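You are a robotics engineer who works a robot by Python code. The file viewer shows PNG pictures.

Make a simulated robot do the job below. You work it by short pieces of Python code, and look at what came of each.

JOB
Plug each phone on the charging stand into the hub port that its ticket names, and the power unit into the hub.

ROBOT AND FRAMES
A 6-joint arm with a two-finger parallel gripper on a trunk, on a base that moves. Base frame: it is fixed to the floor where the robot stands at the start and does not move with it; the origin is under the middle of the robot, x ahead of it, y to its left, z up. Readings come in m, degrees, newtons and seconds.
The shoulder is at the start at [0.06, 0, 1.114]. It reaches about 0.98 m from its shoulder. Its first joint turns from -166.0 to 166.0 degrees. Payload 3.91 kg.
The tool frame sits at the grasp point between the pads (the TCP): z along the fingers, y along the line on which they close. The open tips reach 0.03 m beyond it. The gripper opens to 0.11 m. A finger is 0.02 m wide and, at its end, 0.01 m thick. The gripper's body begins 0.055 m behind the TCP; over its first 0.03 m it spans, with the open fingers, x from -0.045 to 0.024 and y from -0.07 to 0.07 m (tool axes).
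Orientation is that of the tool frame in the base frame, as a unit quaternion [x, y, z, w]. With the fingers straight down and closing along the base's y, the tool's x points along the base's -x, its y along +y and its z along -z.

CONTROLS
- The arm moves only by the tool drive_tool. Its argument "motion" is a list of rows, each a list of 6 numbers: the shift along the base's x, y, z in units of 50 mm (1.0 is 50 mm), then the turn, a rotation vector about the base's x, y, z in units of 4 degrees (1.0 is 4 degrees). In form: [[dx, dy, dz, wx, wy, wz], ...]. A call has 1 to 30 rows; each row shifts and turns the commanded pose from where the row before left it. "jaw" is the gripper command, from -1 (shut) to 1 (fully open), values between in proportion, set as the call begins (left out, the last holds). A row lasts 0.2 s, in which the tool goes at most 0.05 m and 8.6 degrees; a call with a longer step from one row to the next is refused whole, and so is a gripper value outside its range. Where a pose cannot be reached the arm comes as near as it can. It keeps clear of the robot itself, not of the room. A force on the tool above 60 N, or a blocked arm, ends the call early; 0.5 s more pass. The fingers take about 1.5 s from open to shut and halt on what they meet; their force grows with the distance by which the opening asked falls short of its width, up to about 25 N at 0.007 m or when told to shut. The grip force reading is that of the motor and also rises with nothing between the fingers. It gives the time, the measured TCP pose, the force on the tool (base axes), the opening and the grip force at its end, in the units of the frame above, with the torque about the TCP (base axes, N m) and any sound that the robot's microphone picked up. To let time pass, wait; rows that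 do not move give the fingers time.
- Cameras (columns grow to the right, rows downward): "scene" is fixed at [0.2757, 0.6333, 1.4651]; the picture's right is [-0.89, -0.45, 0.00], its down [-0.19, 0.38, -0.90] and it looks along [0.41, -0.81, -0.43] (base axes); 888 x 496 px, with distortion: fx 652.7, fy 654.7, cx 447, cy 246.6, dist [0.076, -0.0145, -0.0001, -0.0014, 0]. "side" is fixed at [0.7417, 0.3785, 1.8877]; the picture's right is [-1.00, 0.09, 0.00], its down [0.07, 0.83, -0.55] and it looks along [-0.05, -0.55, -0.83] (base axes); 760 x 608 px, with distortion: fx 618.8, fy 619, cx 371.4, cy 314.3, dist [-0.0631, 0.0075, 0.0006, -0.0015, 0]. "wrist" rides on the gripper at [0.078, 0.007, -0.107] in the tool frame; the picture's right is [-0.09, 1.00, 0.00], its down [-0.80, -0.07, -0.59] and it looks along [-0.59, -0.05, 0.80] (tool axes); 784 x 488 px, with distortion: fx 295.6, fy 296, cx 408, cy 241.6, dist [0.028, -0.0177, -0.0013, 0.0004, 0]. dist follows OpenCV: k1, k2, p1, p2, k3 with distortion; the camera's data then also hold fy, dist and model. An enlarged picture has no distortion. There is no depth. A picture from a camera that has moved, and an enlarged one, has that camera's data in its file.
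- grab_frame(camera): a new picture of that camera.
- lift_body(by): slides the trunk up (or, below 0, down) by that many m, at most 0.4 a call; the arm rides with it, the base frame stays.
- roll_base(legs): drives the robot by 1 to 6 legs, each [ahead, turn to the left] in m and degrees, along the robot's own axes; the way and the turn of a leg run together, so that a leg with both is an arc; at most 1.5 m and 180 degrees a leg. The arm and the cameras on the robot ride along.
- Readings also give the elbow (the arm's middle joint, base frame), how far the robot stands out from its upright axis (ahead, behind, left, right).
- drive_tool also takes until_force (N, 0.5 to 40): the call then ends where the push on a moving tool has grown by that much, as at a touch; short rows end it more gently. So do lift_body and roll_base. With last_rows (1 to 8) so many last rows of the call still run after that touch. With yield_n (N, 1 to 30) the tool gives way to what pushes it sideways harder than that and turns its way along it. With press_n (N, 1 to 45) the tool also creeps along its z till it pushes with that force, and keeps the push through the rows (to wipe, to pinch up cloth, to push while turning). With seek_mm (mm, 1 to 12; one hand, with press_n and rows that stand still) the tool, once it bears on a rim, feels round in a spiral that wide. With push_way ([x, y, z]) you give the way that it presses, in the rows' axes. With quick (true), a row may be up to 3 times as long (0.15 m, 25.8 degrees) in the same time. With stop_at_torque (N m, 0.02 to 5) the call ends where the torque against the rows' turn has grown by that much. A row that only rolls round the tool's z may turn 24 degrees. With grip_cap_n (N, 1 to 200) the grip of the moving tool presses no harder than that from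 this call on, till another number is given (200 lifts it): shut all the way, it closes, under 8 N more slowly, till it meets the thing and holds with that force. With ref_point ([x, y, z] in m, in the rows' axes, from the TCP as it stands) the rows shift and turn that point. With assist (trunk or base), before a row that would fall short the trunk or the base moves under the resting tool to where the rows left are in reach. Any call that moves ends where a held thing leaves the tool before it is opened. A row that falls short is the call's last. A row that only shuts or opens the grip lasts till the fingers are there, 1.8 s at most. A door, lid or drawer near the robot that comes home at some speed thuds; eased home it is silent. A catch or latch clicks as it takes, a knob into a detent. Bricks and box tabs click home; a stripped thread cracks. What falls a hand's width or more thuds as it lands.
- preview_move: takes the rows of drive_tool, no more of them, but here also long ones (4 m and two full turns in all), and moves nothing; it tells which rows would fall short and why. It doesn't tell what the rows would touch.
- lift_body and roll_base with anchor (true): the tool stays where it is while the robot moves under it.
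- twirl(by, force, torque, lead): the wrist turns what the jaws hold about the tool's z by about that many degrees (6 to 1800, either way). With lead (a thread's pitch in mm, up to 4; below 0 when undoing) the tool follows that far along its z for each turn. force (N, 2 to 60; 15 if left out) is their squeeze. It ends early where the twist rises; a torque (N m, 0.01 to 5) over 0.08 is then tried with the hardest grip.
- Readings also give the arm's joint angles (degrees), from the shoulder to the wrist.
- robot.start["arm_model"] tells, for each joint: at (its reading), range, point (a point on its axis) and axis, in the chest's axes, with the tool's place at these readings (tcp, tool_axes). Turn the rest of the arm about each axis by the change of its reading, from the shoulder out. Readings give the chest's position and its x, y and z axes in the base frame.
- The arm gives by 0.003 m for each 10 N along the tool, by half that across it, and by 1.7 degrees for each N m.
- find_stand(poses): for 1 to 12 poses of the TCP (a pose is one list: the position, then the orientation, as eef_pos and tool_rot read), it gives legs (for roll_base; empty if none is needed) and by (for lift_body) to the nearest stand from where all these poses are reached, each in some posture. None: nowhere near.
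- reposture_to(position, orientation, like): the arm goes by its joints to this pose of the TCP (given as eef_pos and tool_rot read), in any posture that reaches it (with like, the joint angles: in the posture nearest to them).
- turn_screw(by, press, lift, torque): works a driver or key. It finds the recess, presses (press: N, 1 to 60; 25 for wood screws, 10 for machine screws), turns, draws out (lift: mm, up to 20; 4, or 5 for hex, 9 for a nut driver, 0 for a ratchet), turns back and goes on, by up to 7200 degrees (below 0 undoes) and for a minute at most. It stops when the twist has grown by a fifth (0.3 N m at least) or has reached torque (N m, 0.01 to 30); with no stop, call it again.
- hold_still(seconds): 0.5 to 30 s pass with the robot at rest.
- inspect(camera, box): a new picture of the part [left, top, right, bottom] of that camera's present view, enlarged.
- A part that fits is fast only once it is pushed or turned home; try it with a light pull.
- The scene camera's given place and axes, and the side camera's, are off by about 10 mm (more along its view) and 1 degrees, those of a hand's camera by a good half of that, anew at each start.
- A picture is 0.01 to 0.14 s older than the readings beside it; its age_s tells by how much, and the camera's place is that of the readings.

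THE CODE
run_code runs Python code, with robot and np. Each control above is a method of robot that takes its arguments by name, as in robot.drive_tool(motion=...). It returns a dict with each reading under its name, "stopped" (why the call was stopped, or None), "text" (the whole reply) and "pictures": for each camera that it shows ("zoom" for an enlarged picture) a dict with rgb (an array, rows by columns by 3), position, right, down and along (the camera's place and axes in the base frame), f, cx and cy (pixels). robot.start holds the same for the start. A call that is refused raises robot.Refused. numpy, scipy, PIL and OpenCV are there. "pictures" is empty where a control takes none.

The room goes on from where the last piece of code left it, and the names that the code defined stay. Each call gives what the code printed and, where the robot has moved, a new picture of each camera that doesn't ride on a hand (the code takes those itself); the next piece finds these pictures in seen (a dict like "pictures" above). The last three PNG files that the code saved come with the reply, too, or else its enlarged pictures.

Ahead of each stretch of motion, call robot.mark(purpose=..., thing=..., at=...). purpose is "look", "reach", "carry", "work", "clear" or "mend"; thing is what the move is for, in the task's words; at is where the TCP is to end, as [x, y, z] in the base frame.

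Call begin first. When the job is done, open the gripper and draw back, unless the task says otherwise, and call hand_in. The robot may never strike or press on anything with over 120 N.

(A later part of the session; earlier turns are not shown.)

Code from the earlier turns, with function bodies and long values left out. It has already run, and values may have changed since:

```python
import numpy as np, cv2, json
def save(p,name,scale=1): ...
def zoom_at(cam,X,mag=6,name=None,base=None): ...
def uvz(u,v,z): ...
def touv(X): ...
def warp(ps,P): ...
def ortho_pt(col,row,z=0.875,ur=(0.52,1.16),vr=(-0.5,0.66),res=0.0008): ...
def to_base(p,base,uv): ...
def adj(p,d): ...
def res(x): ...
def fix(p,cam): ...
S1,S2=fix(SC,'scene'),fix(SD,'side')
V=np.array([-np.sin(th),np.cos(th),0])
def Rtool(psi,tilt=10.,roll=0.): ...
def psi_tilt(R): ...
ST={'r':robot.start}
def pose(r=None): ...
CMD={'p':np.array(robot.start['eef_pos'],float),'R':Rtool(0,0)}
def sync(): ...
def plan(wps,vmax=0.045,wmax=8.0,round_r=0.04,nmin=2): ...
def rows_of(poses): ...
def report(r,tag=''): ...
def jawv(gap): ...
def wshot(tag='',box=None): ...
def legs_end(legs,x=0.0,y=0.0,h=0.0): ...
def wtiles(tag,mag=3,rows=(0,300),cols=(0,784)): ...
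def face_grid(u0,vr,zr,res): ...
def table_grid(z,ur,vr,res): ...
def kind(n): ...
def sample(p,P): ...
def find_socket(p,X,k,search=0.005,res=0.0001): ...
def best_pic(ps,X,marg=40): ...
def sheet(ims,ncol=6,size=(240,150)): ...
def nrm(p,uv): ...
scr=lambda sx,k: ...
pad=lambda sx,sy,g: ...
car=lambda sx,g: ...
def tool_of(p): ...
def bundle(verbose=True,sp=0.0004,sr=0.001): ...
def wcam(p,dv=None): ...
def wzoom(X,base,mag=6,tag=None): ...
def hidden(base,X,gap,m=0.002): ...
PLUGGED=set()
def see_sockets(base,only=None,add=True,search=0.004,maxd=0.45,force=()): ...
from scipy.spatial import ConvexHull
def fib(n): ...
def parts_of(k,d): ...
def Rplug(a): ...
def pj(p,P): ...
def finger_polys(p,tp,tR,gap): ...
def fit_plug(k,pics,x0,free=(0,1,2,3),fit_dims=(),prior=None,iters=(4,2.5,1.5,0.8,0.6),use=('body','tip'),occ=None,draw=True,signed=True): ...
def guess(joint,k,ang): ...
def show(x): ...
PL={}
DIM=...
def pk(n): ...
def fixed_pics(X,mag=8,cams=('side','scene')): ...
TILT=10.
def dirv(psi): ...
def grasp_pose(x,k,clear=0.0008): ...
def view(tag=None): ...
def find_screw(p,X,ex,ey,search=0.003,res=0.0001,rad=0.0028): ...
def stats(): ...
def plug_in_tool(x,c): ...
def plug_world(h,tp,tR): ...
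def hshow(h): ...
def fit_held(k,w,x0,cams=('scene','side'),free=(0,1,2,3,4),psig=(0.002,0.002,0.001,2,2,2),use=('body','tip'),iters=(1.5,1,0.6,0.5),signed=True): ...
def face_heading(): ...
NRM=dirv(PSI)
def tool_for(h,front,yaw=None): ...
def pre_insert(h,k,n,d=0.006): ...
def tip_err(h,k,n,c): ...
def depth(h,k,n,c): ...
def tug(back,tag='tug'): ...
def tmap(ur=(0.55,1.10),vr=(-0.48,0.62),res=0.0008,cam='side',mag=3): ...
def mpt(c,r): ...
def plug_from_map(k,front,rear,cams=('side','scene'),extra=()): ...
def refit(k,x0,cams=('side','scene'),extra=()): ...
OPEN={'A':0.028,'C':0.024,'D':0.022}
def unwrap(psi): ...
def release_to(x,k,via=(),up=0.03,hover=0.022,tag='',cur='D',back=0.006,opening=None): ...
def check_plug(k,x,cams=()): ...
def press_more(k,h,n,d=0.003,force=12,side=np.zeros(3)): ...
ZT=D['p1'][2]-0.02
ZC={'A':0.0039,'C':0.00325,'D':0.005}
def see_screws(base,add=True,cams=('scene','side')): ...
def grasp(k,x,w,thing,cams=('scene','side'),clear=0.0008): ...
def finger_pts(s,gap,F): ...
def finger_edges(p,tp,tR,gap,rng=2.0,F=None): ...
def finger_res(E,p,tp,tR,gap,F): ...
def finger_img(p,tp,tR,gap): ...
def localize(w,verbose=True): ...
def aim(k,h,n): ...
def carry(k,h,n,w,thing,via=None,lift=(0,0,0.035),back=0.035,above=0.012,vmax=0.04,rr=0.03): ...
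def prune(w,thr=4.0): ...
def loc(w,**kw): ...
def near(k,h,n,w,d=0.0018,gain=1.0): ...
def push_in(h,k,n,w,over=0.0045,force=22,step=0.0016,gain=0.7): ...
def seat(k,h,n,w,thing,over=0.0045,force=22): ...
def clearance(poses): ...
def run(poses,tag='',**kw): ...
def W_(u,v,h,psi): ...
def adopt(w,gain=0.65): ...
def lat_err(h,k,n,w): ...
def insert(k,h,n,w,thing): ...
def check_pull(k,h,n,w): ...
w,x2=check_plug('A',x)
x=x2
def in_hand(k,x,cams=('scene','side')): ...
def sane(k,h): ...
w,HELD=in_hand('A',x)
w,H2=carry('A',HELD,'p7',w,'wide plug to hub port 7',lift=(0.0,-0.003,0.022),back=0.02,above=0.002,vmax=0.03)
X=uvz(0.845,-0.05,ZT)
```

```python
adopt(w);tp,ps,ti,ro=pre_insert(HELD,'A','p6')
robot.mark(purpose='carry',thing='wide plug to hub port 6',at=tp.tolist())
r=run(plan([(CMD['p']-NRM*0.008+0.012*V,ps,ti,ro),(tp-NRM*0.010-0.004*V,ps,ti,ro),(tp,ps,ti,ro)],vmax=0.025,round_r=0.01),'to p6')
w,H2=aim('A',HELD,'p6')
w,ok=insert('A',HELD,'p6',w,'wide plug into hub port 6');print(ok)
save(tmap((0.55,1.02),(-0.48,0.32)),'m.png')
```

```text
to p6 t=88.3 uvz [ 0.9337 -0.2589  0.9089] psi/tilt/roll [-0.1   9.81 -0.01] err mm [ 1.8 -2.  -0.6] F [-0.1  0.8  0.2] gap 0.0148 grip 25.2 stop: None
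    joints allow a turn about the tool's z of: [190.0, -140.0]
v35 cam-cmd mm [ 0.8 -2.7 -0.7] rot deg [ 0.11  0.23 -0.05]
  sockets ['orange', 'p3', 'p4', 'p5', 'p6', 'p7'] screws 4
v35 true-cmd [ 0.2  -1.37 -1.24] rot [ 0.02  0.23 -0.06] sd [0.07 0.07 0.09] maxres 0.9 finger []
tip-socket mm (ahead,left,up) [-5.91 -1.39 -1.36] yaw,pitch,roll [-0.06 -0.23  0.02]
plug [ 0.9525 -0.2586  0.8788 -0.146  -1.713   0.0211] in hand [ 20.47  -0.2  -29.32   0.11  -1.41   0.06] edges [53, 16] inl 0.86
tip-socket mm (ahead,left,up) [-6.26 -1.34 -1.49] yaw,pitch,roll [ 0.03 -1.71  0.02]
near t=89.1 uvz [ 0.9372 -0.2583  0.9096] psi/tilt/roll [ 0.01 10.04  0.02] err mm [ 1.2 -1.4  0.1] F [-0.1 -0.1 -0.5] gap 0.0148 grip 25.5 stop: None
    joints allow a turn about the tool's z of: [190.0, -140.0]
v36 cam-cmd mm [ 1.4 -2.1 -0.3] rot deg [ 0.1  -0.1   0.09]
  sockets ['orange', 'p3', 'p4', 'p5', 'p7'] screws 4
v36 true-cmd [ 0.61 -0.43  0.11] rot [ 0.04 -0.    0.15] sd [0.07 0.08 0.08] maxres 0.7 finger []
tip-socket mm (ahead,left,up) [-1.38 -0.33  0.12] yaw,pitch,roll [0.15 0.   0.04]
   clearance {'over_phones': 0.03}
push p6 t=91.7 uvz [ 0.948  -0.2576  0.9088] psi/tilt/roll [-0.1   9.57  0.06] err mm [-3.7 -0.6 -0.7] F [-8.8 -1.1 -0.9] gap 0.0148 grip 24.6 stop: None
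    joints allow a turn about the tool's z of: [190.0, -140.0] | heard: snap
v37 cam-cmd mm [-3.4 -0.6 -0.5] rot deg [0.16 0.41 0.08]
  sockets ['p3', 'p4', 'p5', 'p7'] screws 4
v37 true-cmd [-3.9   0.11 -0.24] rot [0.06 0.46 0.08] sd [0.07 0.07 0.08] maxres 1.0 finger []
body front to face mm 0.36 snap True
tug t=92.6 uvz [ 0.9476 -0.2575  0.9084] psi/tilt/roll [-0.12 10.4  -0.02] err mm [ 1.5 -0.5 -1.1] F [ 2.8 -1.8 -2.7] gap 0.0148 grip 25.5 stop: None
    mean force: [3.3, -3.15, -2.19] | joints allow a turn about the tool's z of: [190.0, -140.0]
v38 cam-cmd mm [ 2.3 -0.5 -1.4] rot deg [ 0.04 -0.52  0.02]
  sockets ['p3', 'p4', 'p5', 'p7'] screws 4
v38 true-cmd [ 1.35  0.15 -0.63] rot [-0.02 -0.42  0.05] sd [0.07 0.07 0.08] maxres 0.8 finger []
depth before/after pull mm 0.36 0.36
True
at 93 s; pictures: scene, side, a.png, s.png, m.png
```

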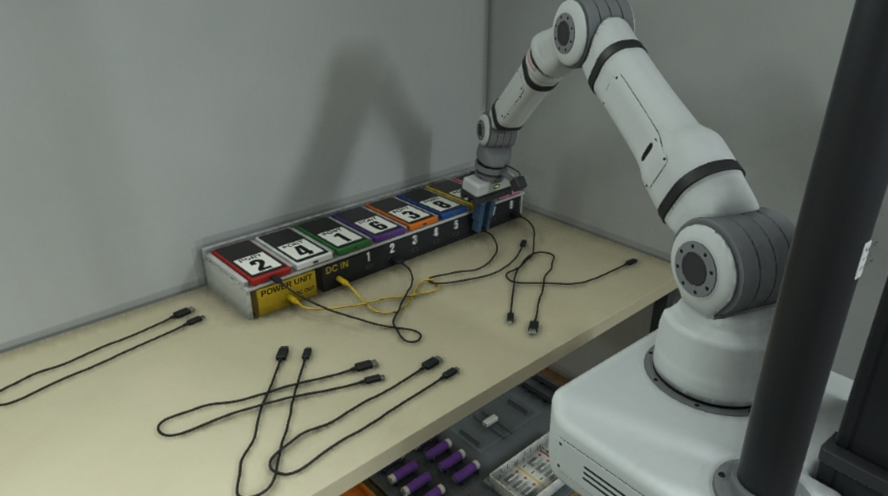

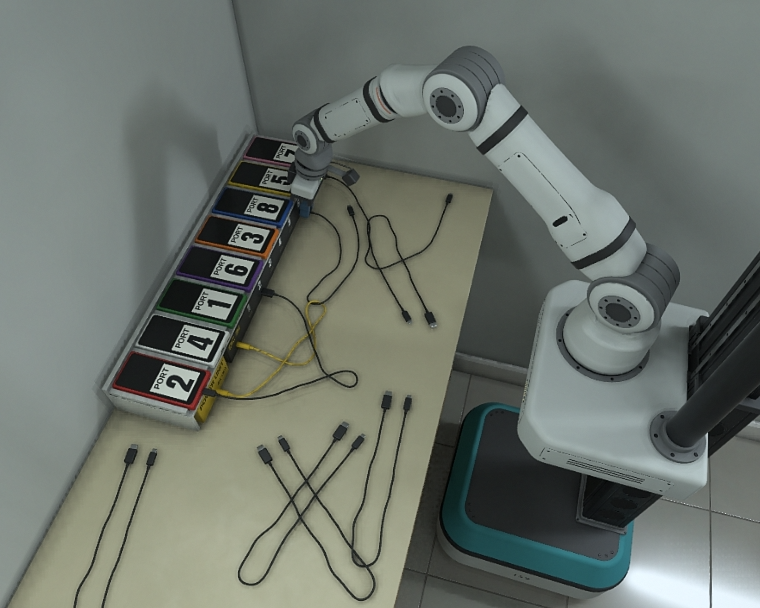

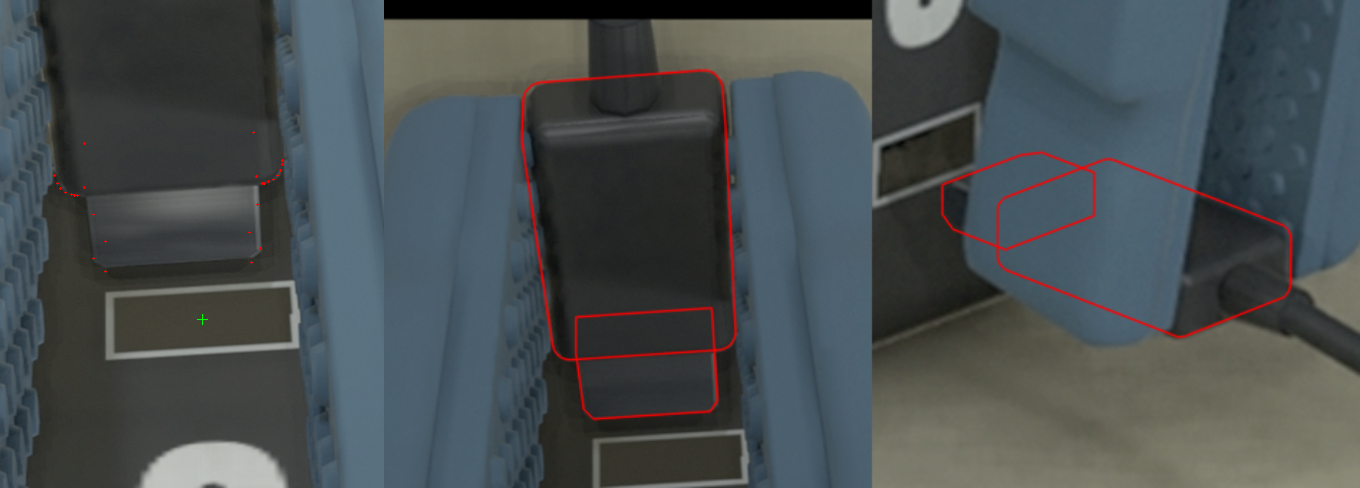

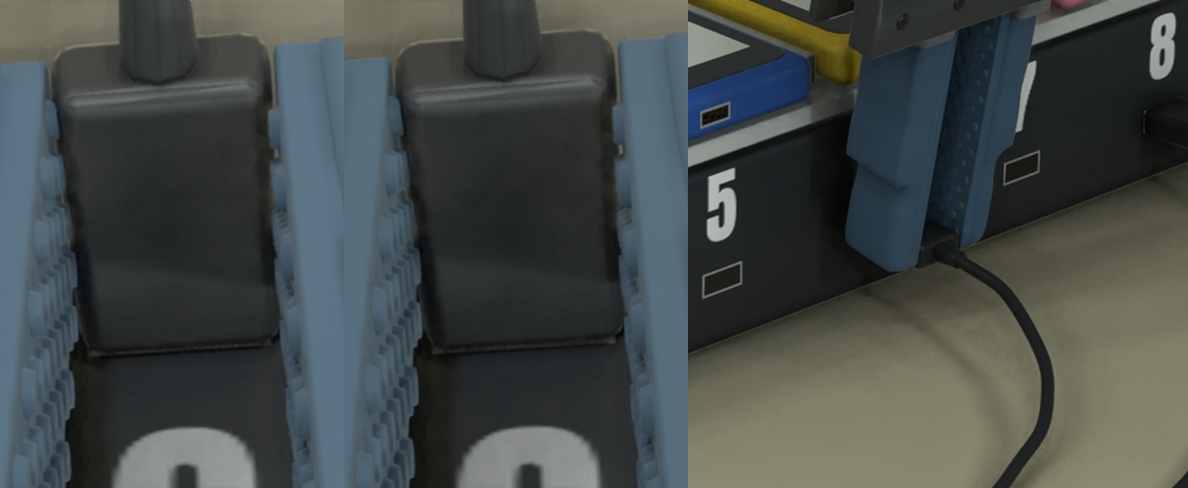

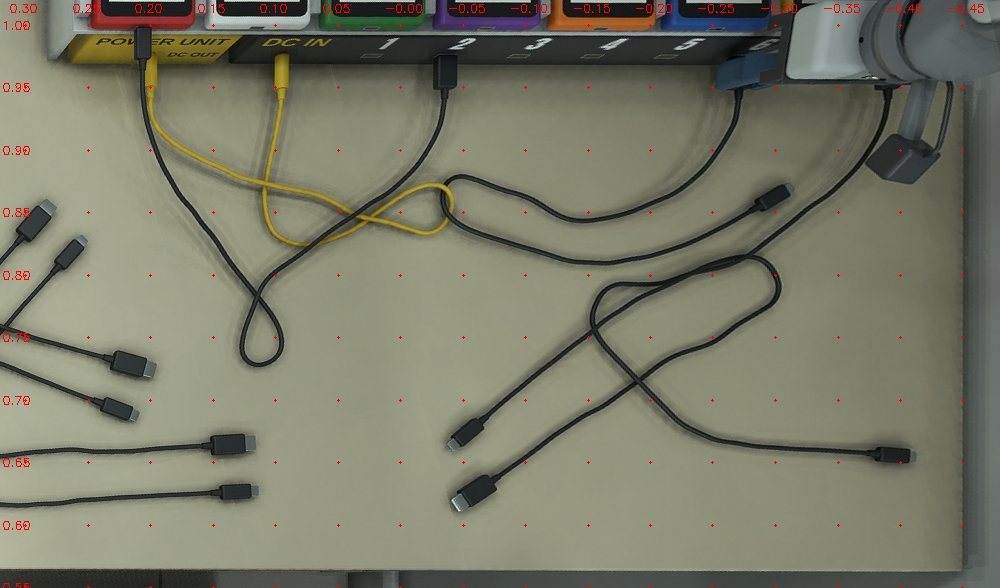

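```python
x,o=plug_from_map('C',(786,190),(757,204));save(o['img'],'b.png');assert float(o['info'].split()[-1])>0.75
r=release_to(x,'C',tag='small plug of the cable in port 6',cur='A',up=0.028,opening=0.021)
w,x2=check_plug('C',x);assert np.linalg.norm(x2[:3]-x[:3])<0.002
x=x2
w,HELD=grasp('C',x,w,'small plug of the cable in port 6',clear=0.0005);sane('C',HELD)
w,H2=carry('C',HELD,'purple',w,'small plug to the purple phone (port 6)',lift=(0,0.01,0.06),via=[(0.87,-0.10,0.115)],back=0.035,above=0.004)
```

```text
plug [  0.8681  -0.3081   0.8634 -58.9374   0.       0.    ] edges [64, 43] inl 0.97
open t=94.2 uvz [ 0.9476 -0.2587  0.9086] psi/tilt/roll [-0.11 10.28 -0.04] err mm [ 1.5 -1.7 -0.9] F [-0.6 -0.   0.2] gap 0.028 grip 0.0 stop: None
    mean force: [-0.32, -0.2, -0.46] | joints allow a turn about the tool's z of: [190.0, -140.0]
   clearance {}
pre small plug of the cable in port 6 t=96.7 uvz [ 0.8582 -0.2912  0.9149] psi/tilt/roll [-58.84  10.34   0.  ] err mm [-0.2  0.6  0.8] F [-0.6  1.   0.7] gap 0.0209 grip 0.1 stop: None
    joints allow a turn about the tool's z of: [120.0, -210.0]
v39 cam-cmd mm [ 0.4 -1.1  1.1] rot deg [-0.24 -0.27  0.03]
  sockets ['p5', 'p7'] screws 8
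v39 true-cmd [-0.44  1.28  1.18] rot [-0.24 -0.15  0.07] sd [0.07 0.12 0.11] maxres 0.4 finger [(82, 0.19), (98, 0.13)]
was [  0.8681  -0.3081   0.8634 -58.9374   0.       0.    ] 
now [  0.8681  -0.308    0.8634 -58.6779   0.       0.    ] edges [84] inl 0.95
down t=98.2 uvz [ 0.8589 -0.2925  0.8919] psi/tilt/roll [-58.83  10.43   0.08] err mm [ 0.6 -0.6  0.1] F [-0.6 -0.2  0.7] gap 0.0209 grip 0.0 stop: None
    joints allow a turn about the tool's z of: [120.0, -210.0]
close t=99.0 uvz [ 0.8581 -0.293   0.8919] psi/tilt/roll [-58.83  10.43   0.08] err mm [-0.1 -1.1  0.1] F [0.8 0.3 0.1] gap 0.0108 grip 24.9 stop: None
    mean force: [0.3, 0.09, 1.8] | joints allow a turn about the tool's z of: [120.0, -210.0]
v40 cam-cmd mm [-1.7 -2.7 -0.4] rot deg [-0.19 -0.23 -0.14]
  sockets [] screws 8
v40 true-cmd [-0.86 -0.43 -0.28] rot [-0.25 -0.21 -0.17] sd [0.1  0.31 0.23] maxres 0.4 finger [(62, 0.23), (90, 0.16)]
finger clearance mm 0.19 expected in hand [ 18.83  -0.   -28.36  -0.    -0.33  -0.05]
plug [  0.8677  -0.3093   0.8633 -58.8373   0.       0.    ] in hand [ 19.69  -0.06 -28.36   0.01  -0.33  -0.05] edges [34] inl 0.88
   clearance {}
to purple t=101.7 uvz [ 0.9361 -0.025   0.9561] psi/tilt/roll [ 0.01 10.39 -0.03] err mm [-0.3 -0.4 -1.1] F [-0.3  0.3 -0.1] gap 0.0108 grip 24.7 stop: None
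    joints allow a turn about the tool's z of: [170.0, -170.0]
v41 cam-cmd mm [-0.7 -1.6 -1.9] rot deg [-0.04 -0.03  0.11]
  sockets ['white', 'green', 'purple', 'orange', 'blue', 'p1', 'p3', 'p4', 'p5', 'p7'] screws 3
v41 true-cmd [-0.61 -0.67 -0.94] rot [-0.12 -0.02  0.1 ] sd [0.05 0.04 0.04] maxres 0.9 finger []
tip-socket mm (ahead,left,up) [-6.59 -0.68 -0.93] yaw,pitch,roll [ 0.1   0.02 -0.12]
plug [ 0.9549 -0.0253  0.9288 -0.153  -0.0106 -0.1237] in hand [ 18.92  -0.03 -27.59  -0.07  -0.35  -0.05] edges [35, 2] inl 0.95
tip-socket mm (ahead,left,up) [-7.37 -0.66 -0.17] yaw,pitch,roll [ 0.02 -0.01 -0.12]
at 102 s; pictures: scene, side, b.png, g.png, a.png
```

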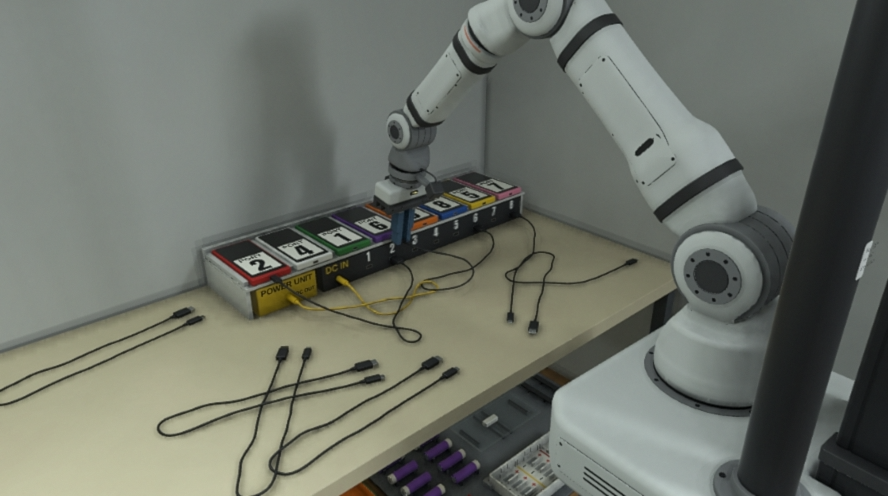

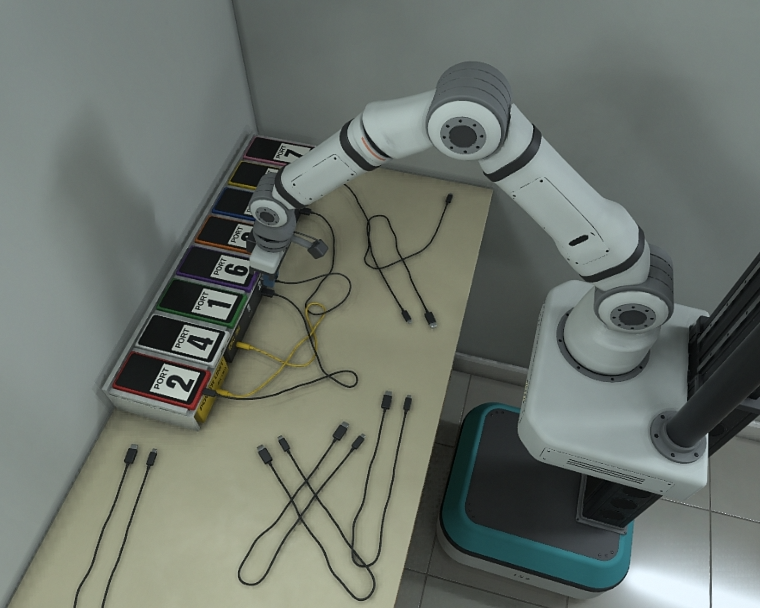

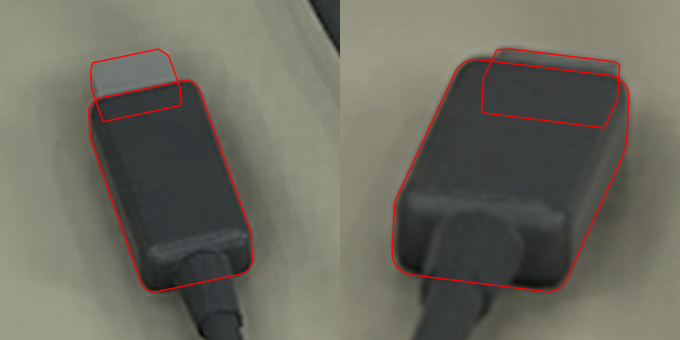

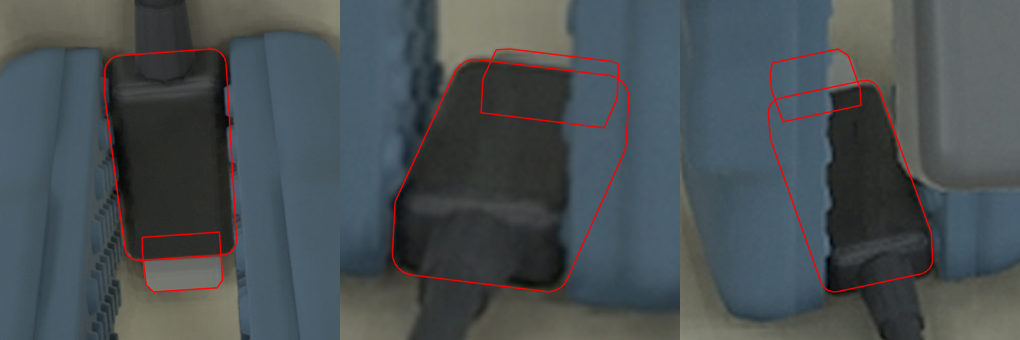

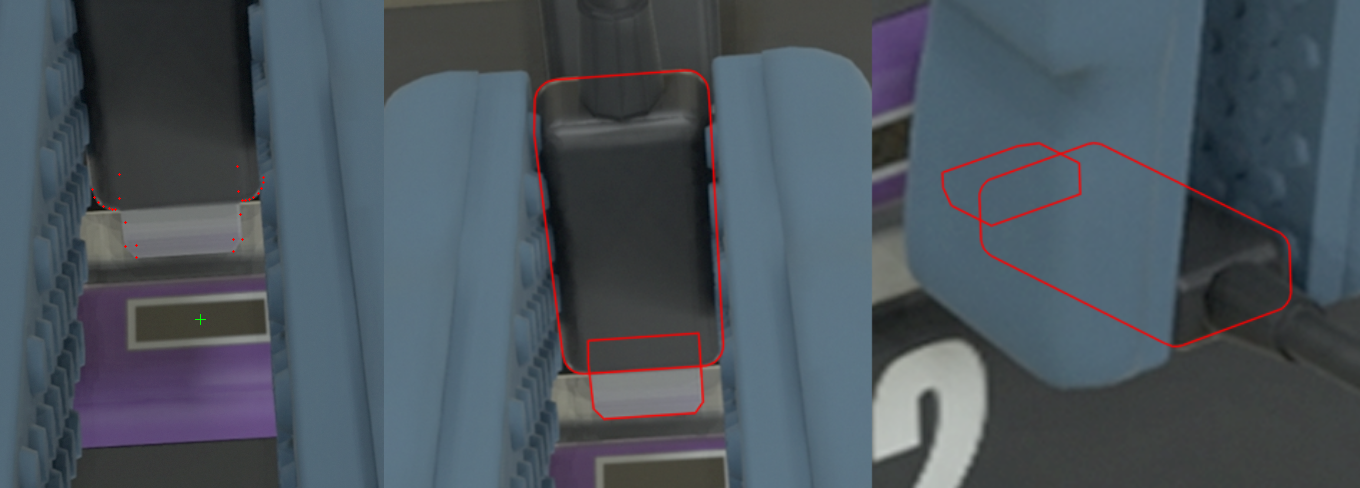

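```python
HELD=(0.85*H2[0]+0.15*HELD[0],HELD[1]);print(hshow(HELD))
w,ok=insert('C',HELD,'purple',w,'small plug into the purple phone');print(ok)
save(tmap((0.55,1.02),(-0.48,0.32)),'m.png')
save(zoom_at('side',uvz(0.76,-0.2,ZT),6,base=S2),'b.png')
```

```text
[ 19.04  -0.03 -27.71   0.01  -0.33  -0.05]
   clearance {}
push purple t=104.0 uvz [ 0.9498 -0.0247  0.9568] psi/tilt/roll [-0.22  9.58 -0.05] err mm [-4.3  0.   0.2] F [-12.3   0.1   2.4] gap 0.0107 grip 25.3 stop: None
    joints allow a turn about the tool's z of: [170.0, -170.0] | heard: snap
v42 cam-cmd mm [-2.4 -1.3  1.5] rot deg [-0.09  0.66  0.04]
  sockets ['white', 'green', 'orange', 'blue', 'p1', 'p3', 'p4', 'p5'] screws 3
v42 true-cmd [-3.8   0.11  0.74] rot [-0.14  0.73  0.02] sd [0.05 0.06 0.04] maxres 0.6 finger []
body front to face mm 0.34 snap True
tug t=104.8 uvz [ 0.9496 -0.0245  0.9558] psi/tilt/roll [-0.02 10.65 -0.1 ] err mm [ 1.3  0.1 -0.8] F [1.4 0.3 1. ] gap 0.0107 grip 25.3 stop: None
    mean force: [0.95, -0.24, 0.25] | joints allow a turn about the tool's z of: [170.0, -170.0]
v43 cam-cmd mm [ 0.6 -0.9  1.4] rot deg [-0.02 -0.36  0.04]
  sockets ['white', 'green', 'orange', 'blue', 'p1', 'p3', 'p4', 'p5'] screws 3
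v43 true-cmd [0.88 0.15 0.33] rot [-0.09 -0.32  0.1 ] sd [0.05 0.06 0.04] maxres 0.8 finger []
depth before/after pull mm 0.34 -0.37
True
at 105 s; pictures: scene, side, s.png, m.png, b.png
```

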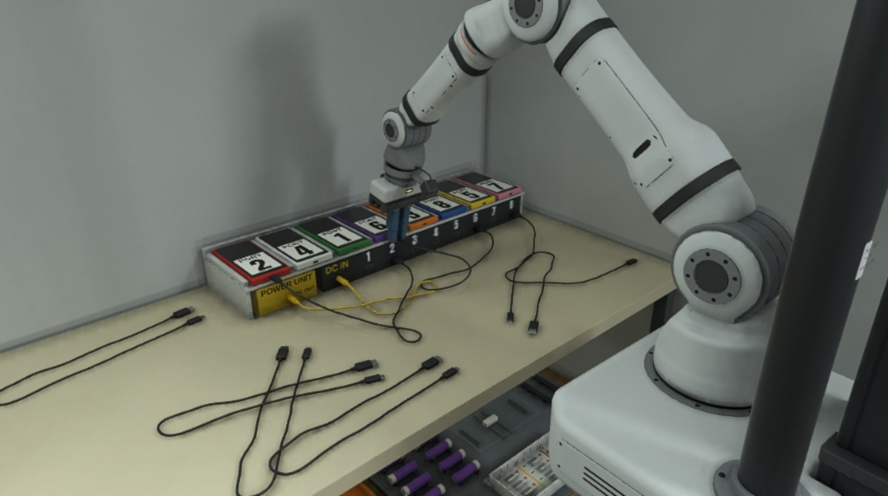

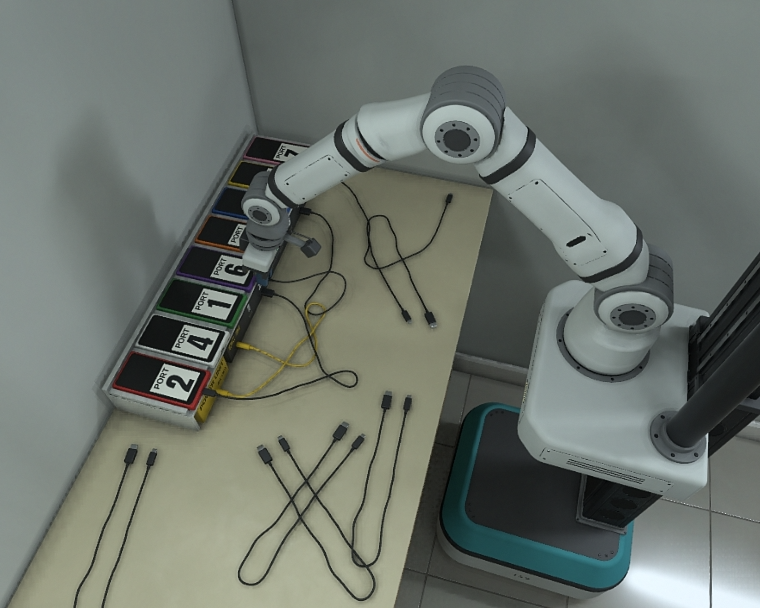

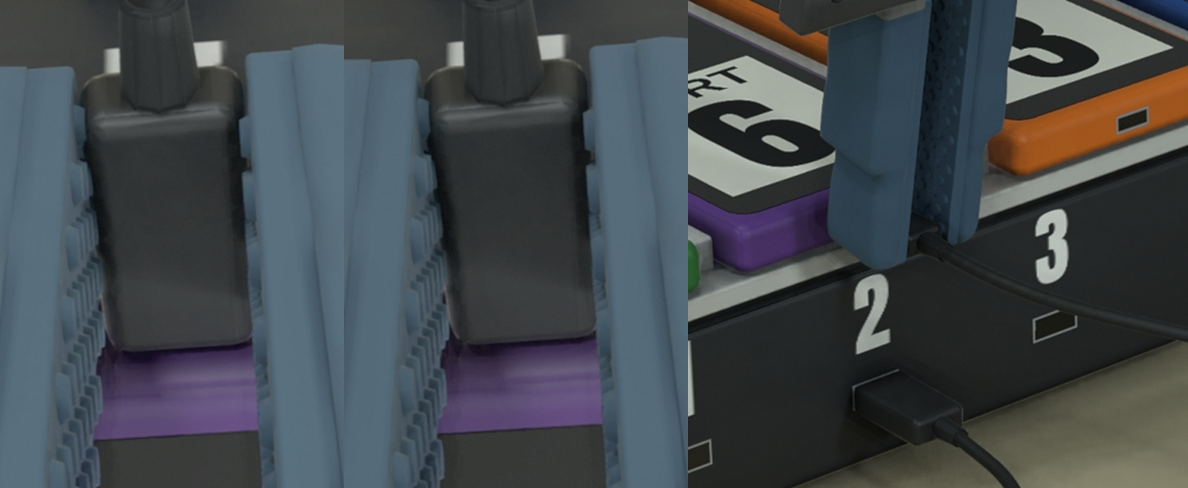

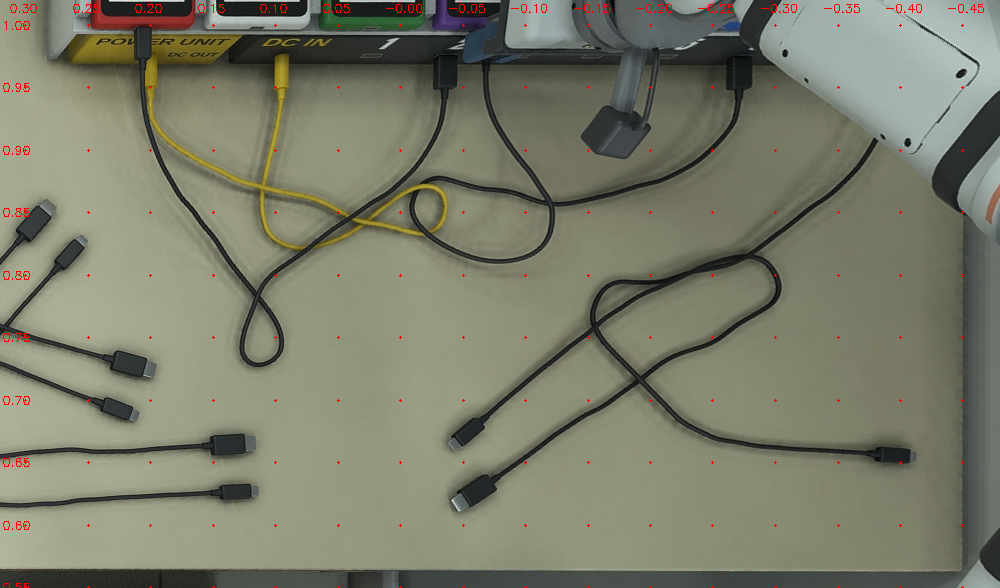

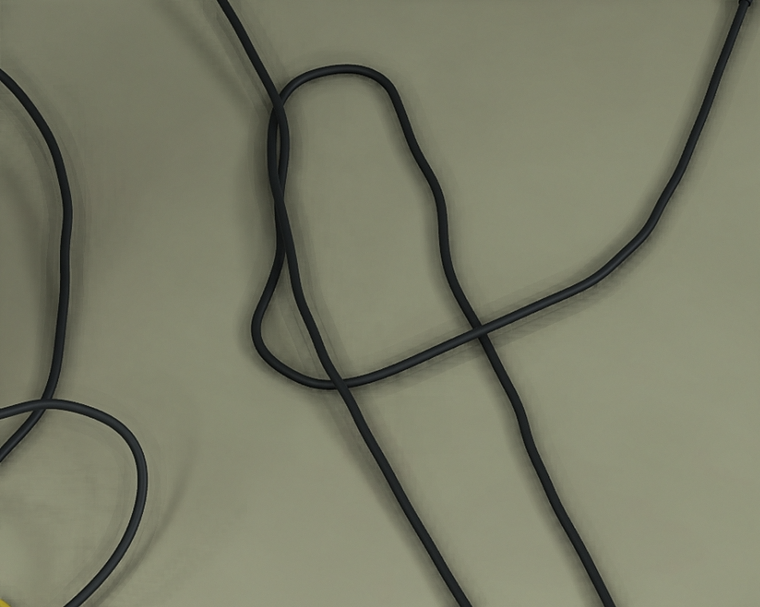

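```python
x,o=refit('A',PL['k7a']);assert float(o['info'].split()[-1])>0.7
def release_to(x,k,via=(),up=0.03,hover=0.022,tag='',cur='D',back=0.006,opening=None):
    g=grasp_pose(x,k);psi=unwrap(x[3]);p0=CMD['p'].copy();a0,t0,_=psi_tilt(CMD['R'])
    wps=[(p0+[0,0,up]-NRM*back,a0,TILT)]+list(via)+[(g+[0,0,hover+0.018],psi,TILT),(g+[0,0,hover],psi,TILT)]
    poses=plan(wps,round_r=0.025)
    if len(poses)<=30:
        t=robot.preview_move(motion=rows_of(poses))['text']
        if 'every row is in reach' not in t: raise RuntimeError(t)
    robot.mark(purpose='clear',thing='plug just seated',at=(p0+[0,0,up]-NRM*back).tolist())
    run([(CMD['p'],CMD['R'])],'open',jaw=jawv(OPEN[cur]))
    robot.mark(purpose='reach',thing=tag,at=g.tolist())
    return run(poses,'pre '+tag,jaw=jawv(opening or OPEN[k]))
r=release_to(x,'A',tag='wide plug of the cable for the pink phone',cur='C',up=0.022,via=[W_(0.70,-0.06,0.11,108)])
w,x2=check_plug('A',x);assert np.linalg.norm(x2[:3]-x[:3])<0.002
x=x2
w,HELD=grasp('A',x,w,'wide plug of the cable for the pink phone',clear=0.0006);sane('A',HELD)
```

```text
plug [  0.6204  -0.0505   0.8641 123.5938   0.       0.    ] edges [92, 78] inl 0.92
open t=105.6 uvz [ 0.9496 -0.0245  0.9554] psi/tilt/roll [-0.02 10.65 -0.1 ] err mm [ 1.3  0.1 -1.2] F [-0.7  0.1  0.4] gap 0.0235 grip 0.1 stop: None
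    mean force: [0.46, -0.33, 0.26] | joints allow a turn about the tool's z of: [170.0, -170.0]
   clearance {}
pre wide plug of the cable for the pink phone t=110.0 uvz [ 0.6332 -0.069   0.9146] psi/tilt/roll [123.43  10.27  -0.11] err mm [ 1.7 -1.9  0.5] F [-0.1 -0.3 -0.5] gap 0.0278 grip 0.0 stop: None
    joints allow a turn about the tool's z of: [320.0, -20.0]
v44 cam-cmd mm [ 0.6 -0.2  1.3] rot deg [ 0.24  0.07 -0.12]
  sockets [] screws 7
v44 true-cmd [ 1.53 -0.03  1.35] rot [ 0.28  0.09 -0.16] sd [0.08 0.23 0.19] maxres 0.5 finger [(99, 0.03), (100, 0.16)]
was [  0.6204  -0.0505   0.8641 123.5938   0.       0.    ] 
now [  0.6203  -0.0504   0.8641 123.5121   0.       0.    ] edges [99] inl 0.94
down t=111.7 uvz [ 0.6313 -0.0676  0.8904] psi/tilt/roll [123.52  10.27  -0.12] err mm [-0.1 -0.6 -1.5] F [ 1.1 -0.   0.1] gap 0.0279 grip 0.1 stop: None
    joints allow a turn about the tool's z of: [320.0, -20.0]
close t=112.2 uvz [ 0.6313 -0.0677  0.8904] psi/tilt/roll [123.53  10.29   0.04] err mm [-0.1 -0.7 -1.5] F [-0.2  0.   0.1] gap 0.0153 grip 24.3 stop: None
    mean force: [-0.26, -0.1, 0.7] | joints allow a turn about the tool's z of: [320.0, -20.0]
v45 cam-cmd mm [-0.2  0.7 -0.7] rot deg [ 0.2   0.19 -0.09]
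  sockets [] screws 7
v45 true-cmd [ 0.45  0.8  -0.14] rot [ 0.22  0.2  -0.05] sd [0.09 0.24 0.21] maxres 0.5 finger [(68, 0.22), (79, 0.14)]
finger clearance mm 0.44 expected in hand [ 19.45  -0.   -27.95   0.    -0.3   -0.05]
plug [  0.6216  -0.0506   0.8639 123.4365   0.       0.    ] in hand [ 18.53  -0.11 -27.94  -0.02  -0.3   -0.05] edges [43] inl 0.72
at 112 s; pictures: scene, side, a.png, g.png
```

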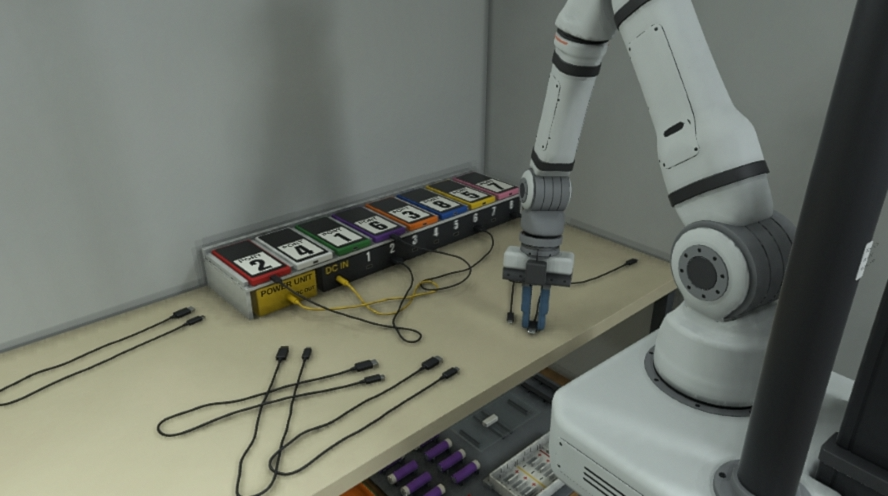

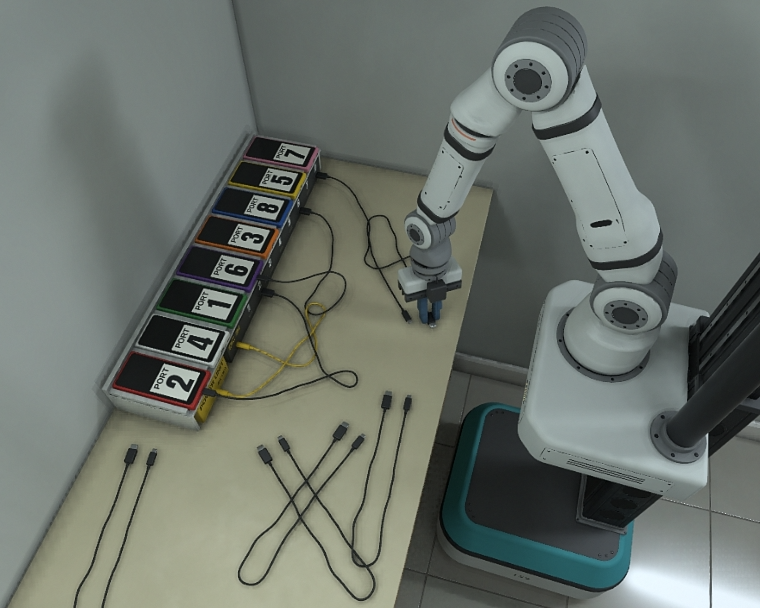

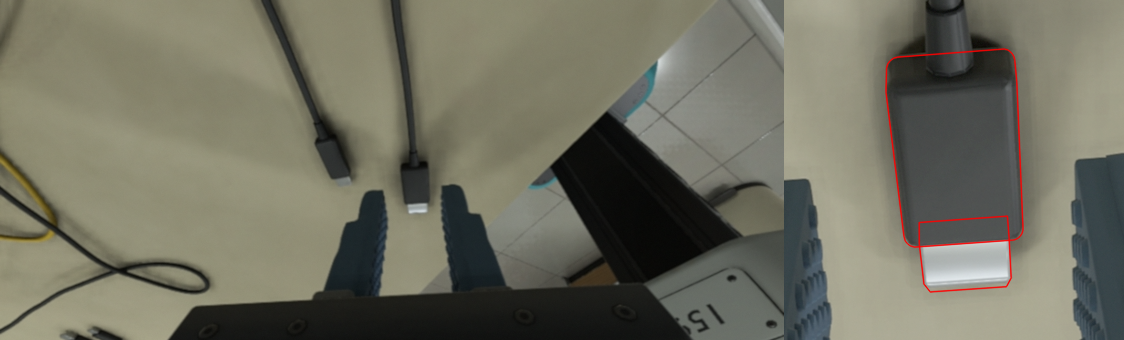

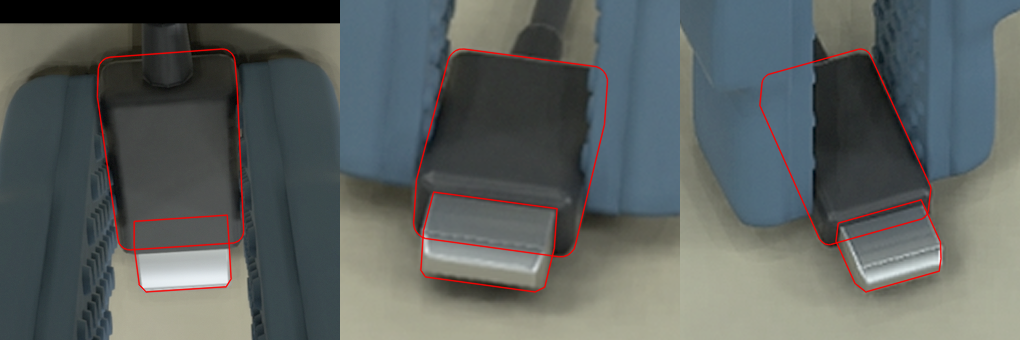

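```python
w,H2=carry('A',HELD,'p7',w,'wide plug to hub port 7',lift=(0.012,-0.012,0.05),via=[(0.76,-0.18,0.105),(0.855,-0.295,0.085)],back=0.03,above=0.01,rr=0.05)
```

```text
clearance {'over_phones': 0.042}
to p7 t=116.3 uvz [ 0.9318 -0.3153  0.9083] psi/tilt/roll [-0.22 10.83  0.19] err mm [-2.1 -0.2  0.4] F [ 0.3 -0.4 -0.6] gap 0.0153 grip 25.0 stop: None
    joints allow a turn about the tool's z of: [200.0, -140.0]
v46 cam-cmd mm [-2.7 -2.5  0.4] rot deg [ 0.17 -0.44 -0.03]
  sockets ['p4', 'p5', 'p7'] screws 4
v46 true-cmd [-3.31 -0.11  0.74] rot [ 0.14 -0.41 -0.12] sd [0.1 0.1 0.1] maxres 1.0 finger [(60, 0.17), (60, 0.21)]
tip-socket mm (ahead,left,up) [-9.12 -0.11  0.93] yaw,pitch,roll [-0.12  0.41  0.14]
plug [ 0.9497 -0.3151  0.8809  0.2847 -1.0545  0.1397] in hand [ 18.8    0.04 -27.98   0.55  -1.76  -0.04] edges [59, 13] inl 0.85
tip-socket mm (ahead,left,up) [-8.85  0.13  0.66] yaw,pitch,roll [ 0.46 -1.05  0.14]
at 117 s; pictures: scene, side, a.png
```

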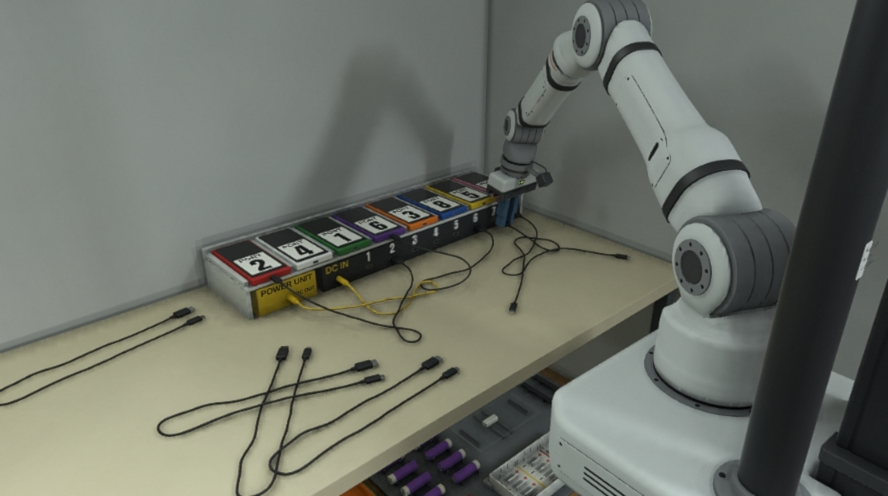

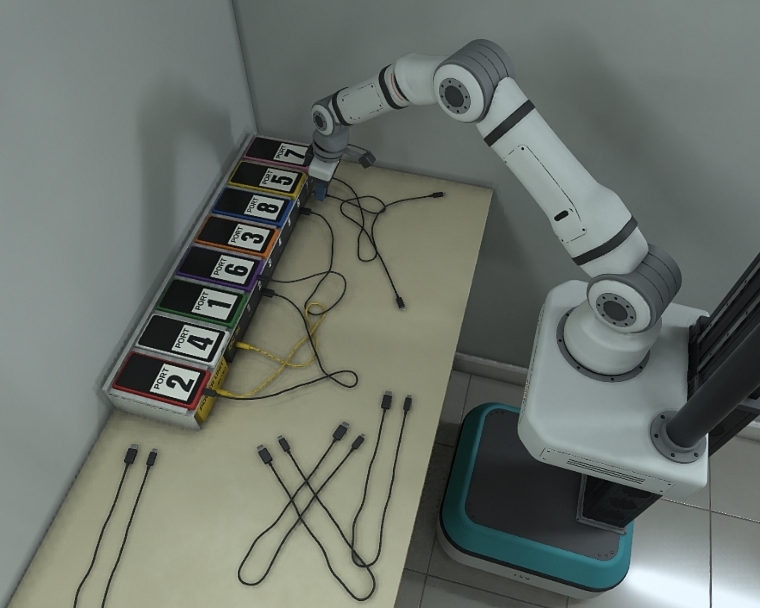

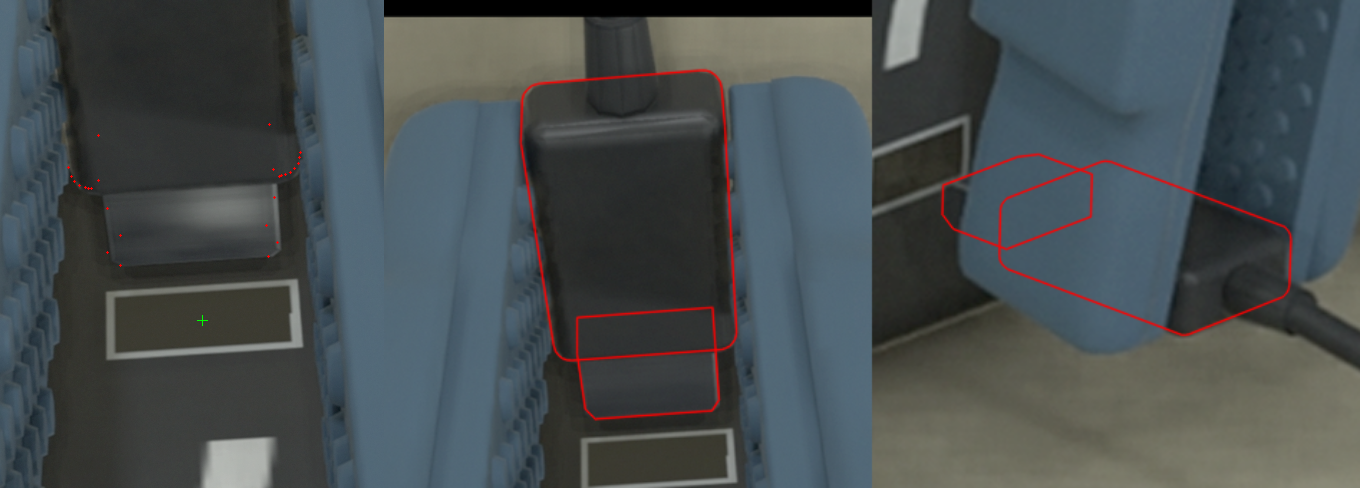

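```python
def hset(h,a,y,z): return (Rtool(0,TILT).T@np.array([a,y,z])*1e-3,h[1])
HELD=hset(HELD,18.8,0.0,-28.15)
w,ok=insert('A',HELD,'p7',w,'wide plug into hub port 7');print(ok)
save(tmap((0.55,1.02),(-0.48,0.12)),'m.png')
save(zoom_at('side',uvz(0.80,-0.29,ZT),5,base=S2),'b.png')
```

```text
clearance {'over_phones': 0.029}
push p7 t=119.8 uvz [ 0.9512 -0.3165  0.9083] psi/tilt/roll [-0.1   9.68  0.08] err mm [-2.2 -1.3  0.2] F [-14.5   2.5   2.8] gap 0.0153 grip 25.2 stop: None
    joints allow a turn about the tool's z of: [200.0, -140.0] | heard: snap
v47 cam-cmd mm [-2.7 -2.2 -0.2] rot deg [0.06 0.59 0.01]
  sockets ['blue', 'p4', 'p5'] screws 4
v47 true-cmd [-4.05 -0.37 -0.12] rot [0.05 0.72 0.09] sd [0.11 0.08 0.08] maxres 0.8 finger [(61, 0.24), (53, 0.15)]
body front to face mm 0.10 snap True
tug t=121.0 uvz [ 0.9509 -0.3165  0.9081] psi/tilt/roll [-0.09 10.24  0.18] err mm [ 3.4 -1.3  0. ] F [ 0.   2.9 -0.1] gap 0.0153 grip 25.0 stop: None
    mean force: [-0.18, 2.82, -0.24] | joints allow a turn about the tool's z of: [200.0, -140.0]
v48 cam-cmd mm [ 1.7 -1.3  1.2] rot deg [ 0.06 -0.04  0.14]
  sockets ['blue', 'p4', 'p5'] screws 4
v48 true-cmd [ 1.44 -0.38 -0.4 ] rot [-0.01  0.07  0.12] sd [0.11 0.08 0.08] maxres 0.6 finger [(59, 0.16), (53, 0.13)]
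depth before/after pull mm 0.10 0.06
True
at 121 s; pictures: scene, side, s.png, m.png, b.png
```

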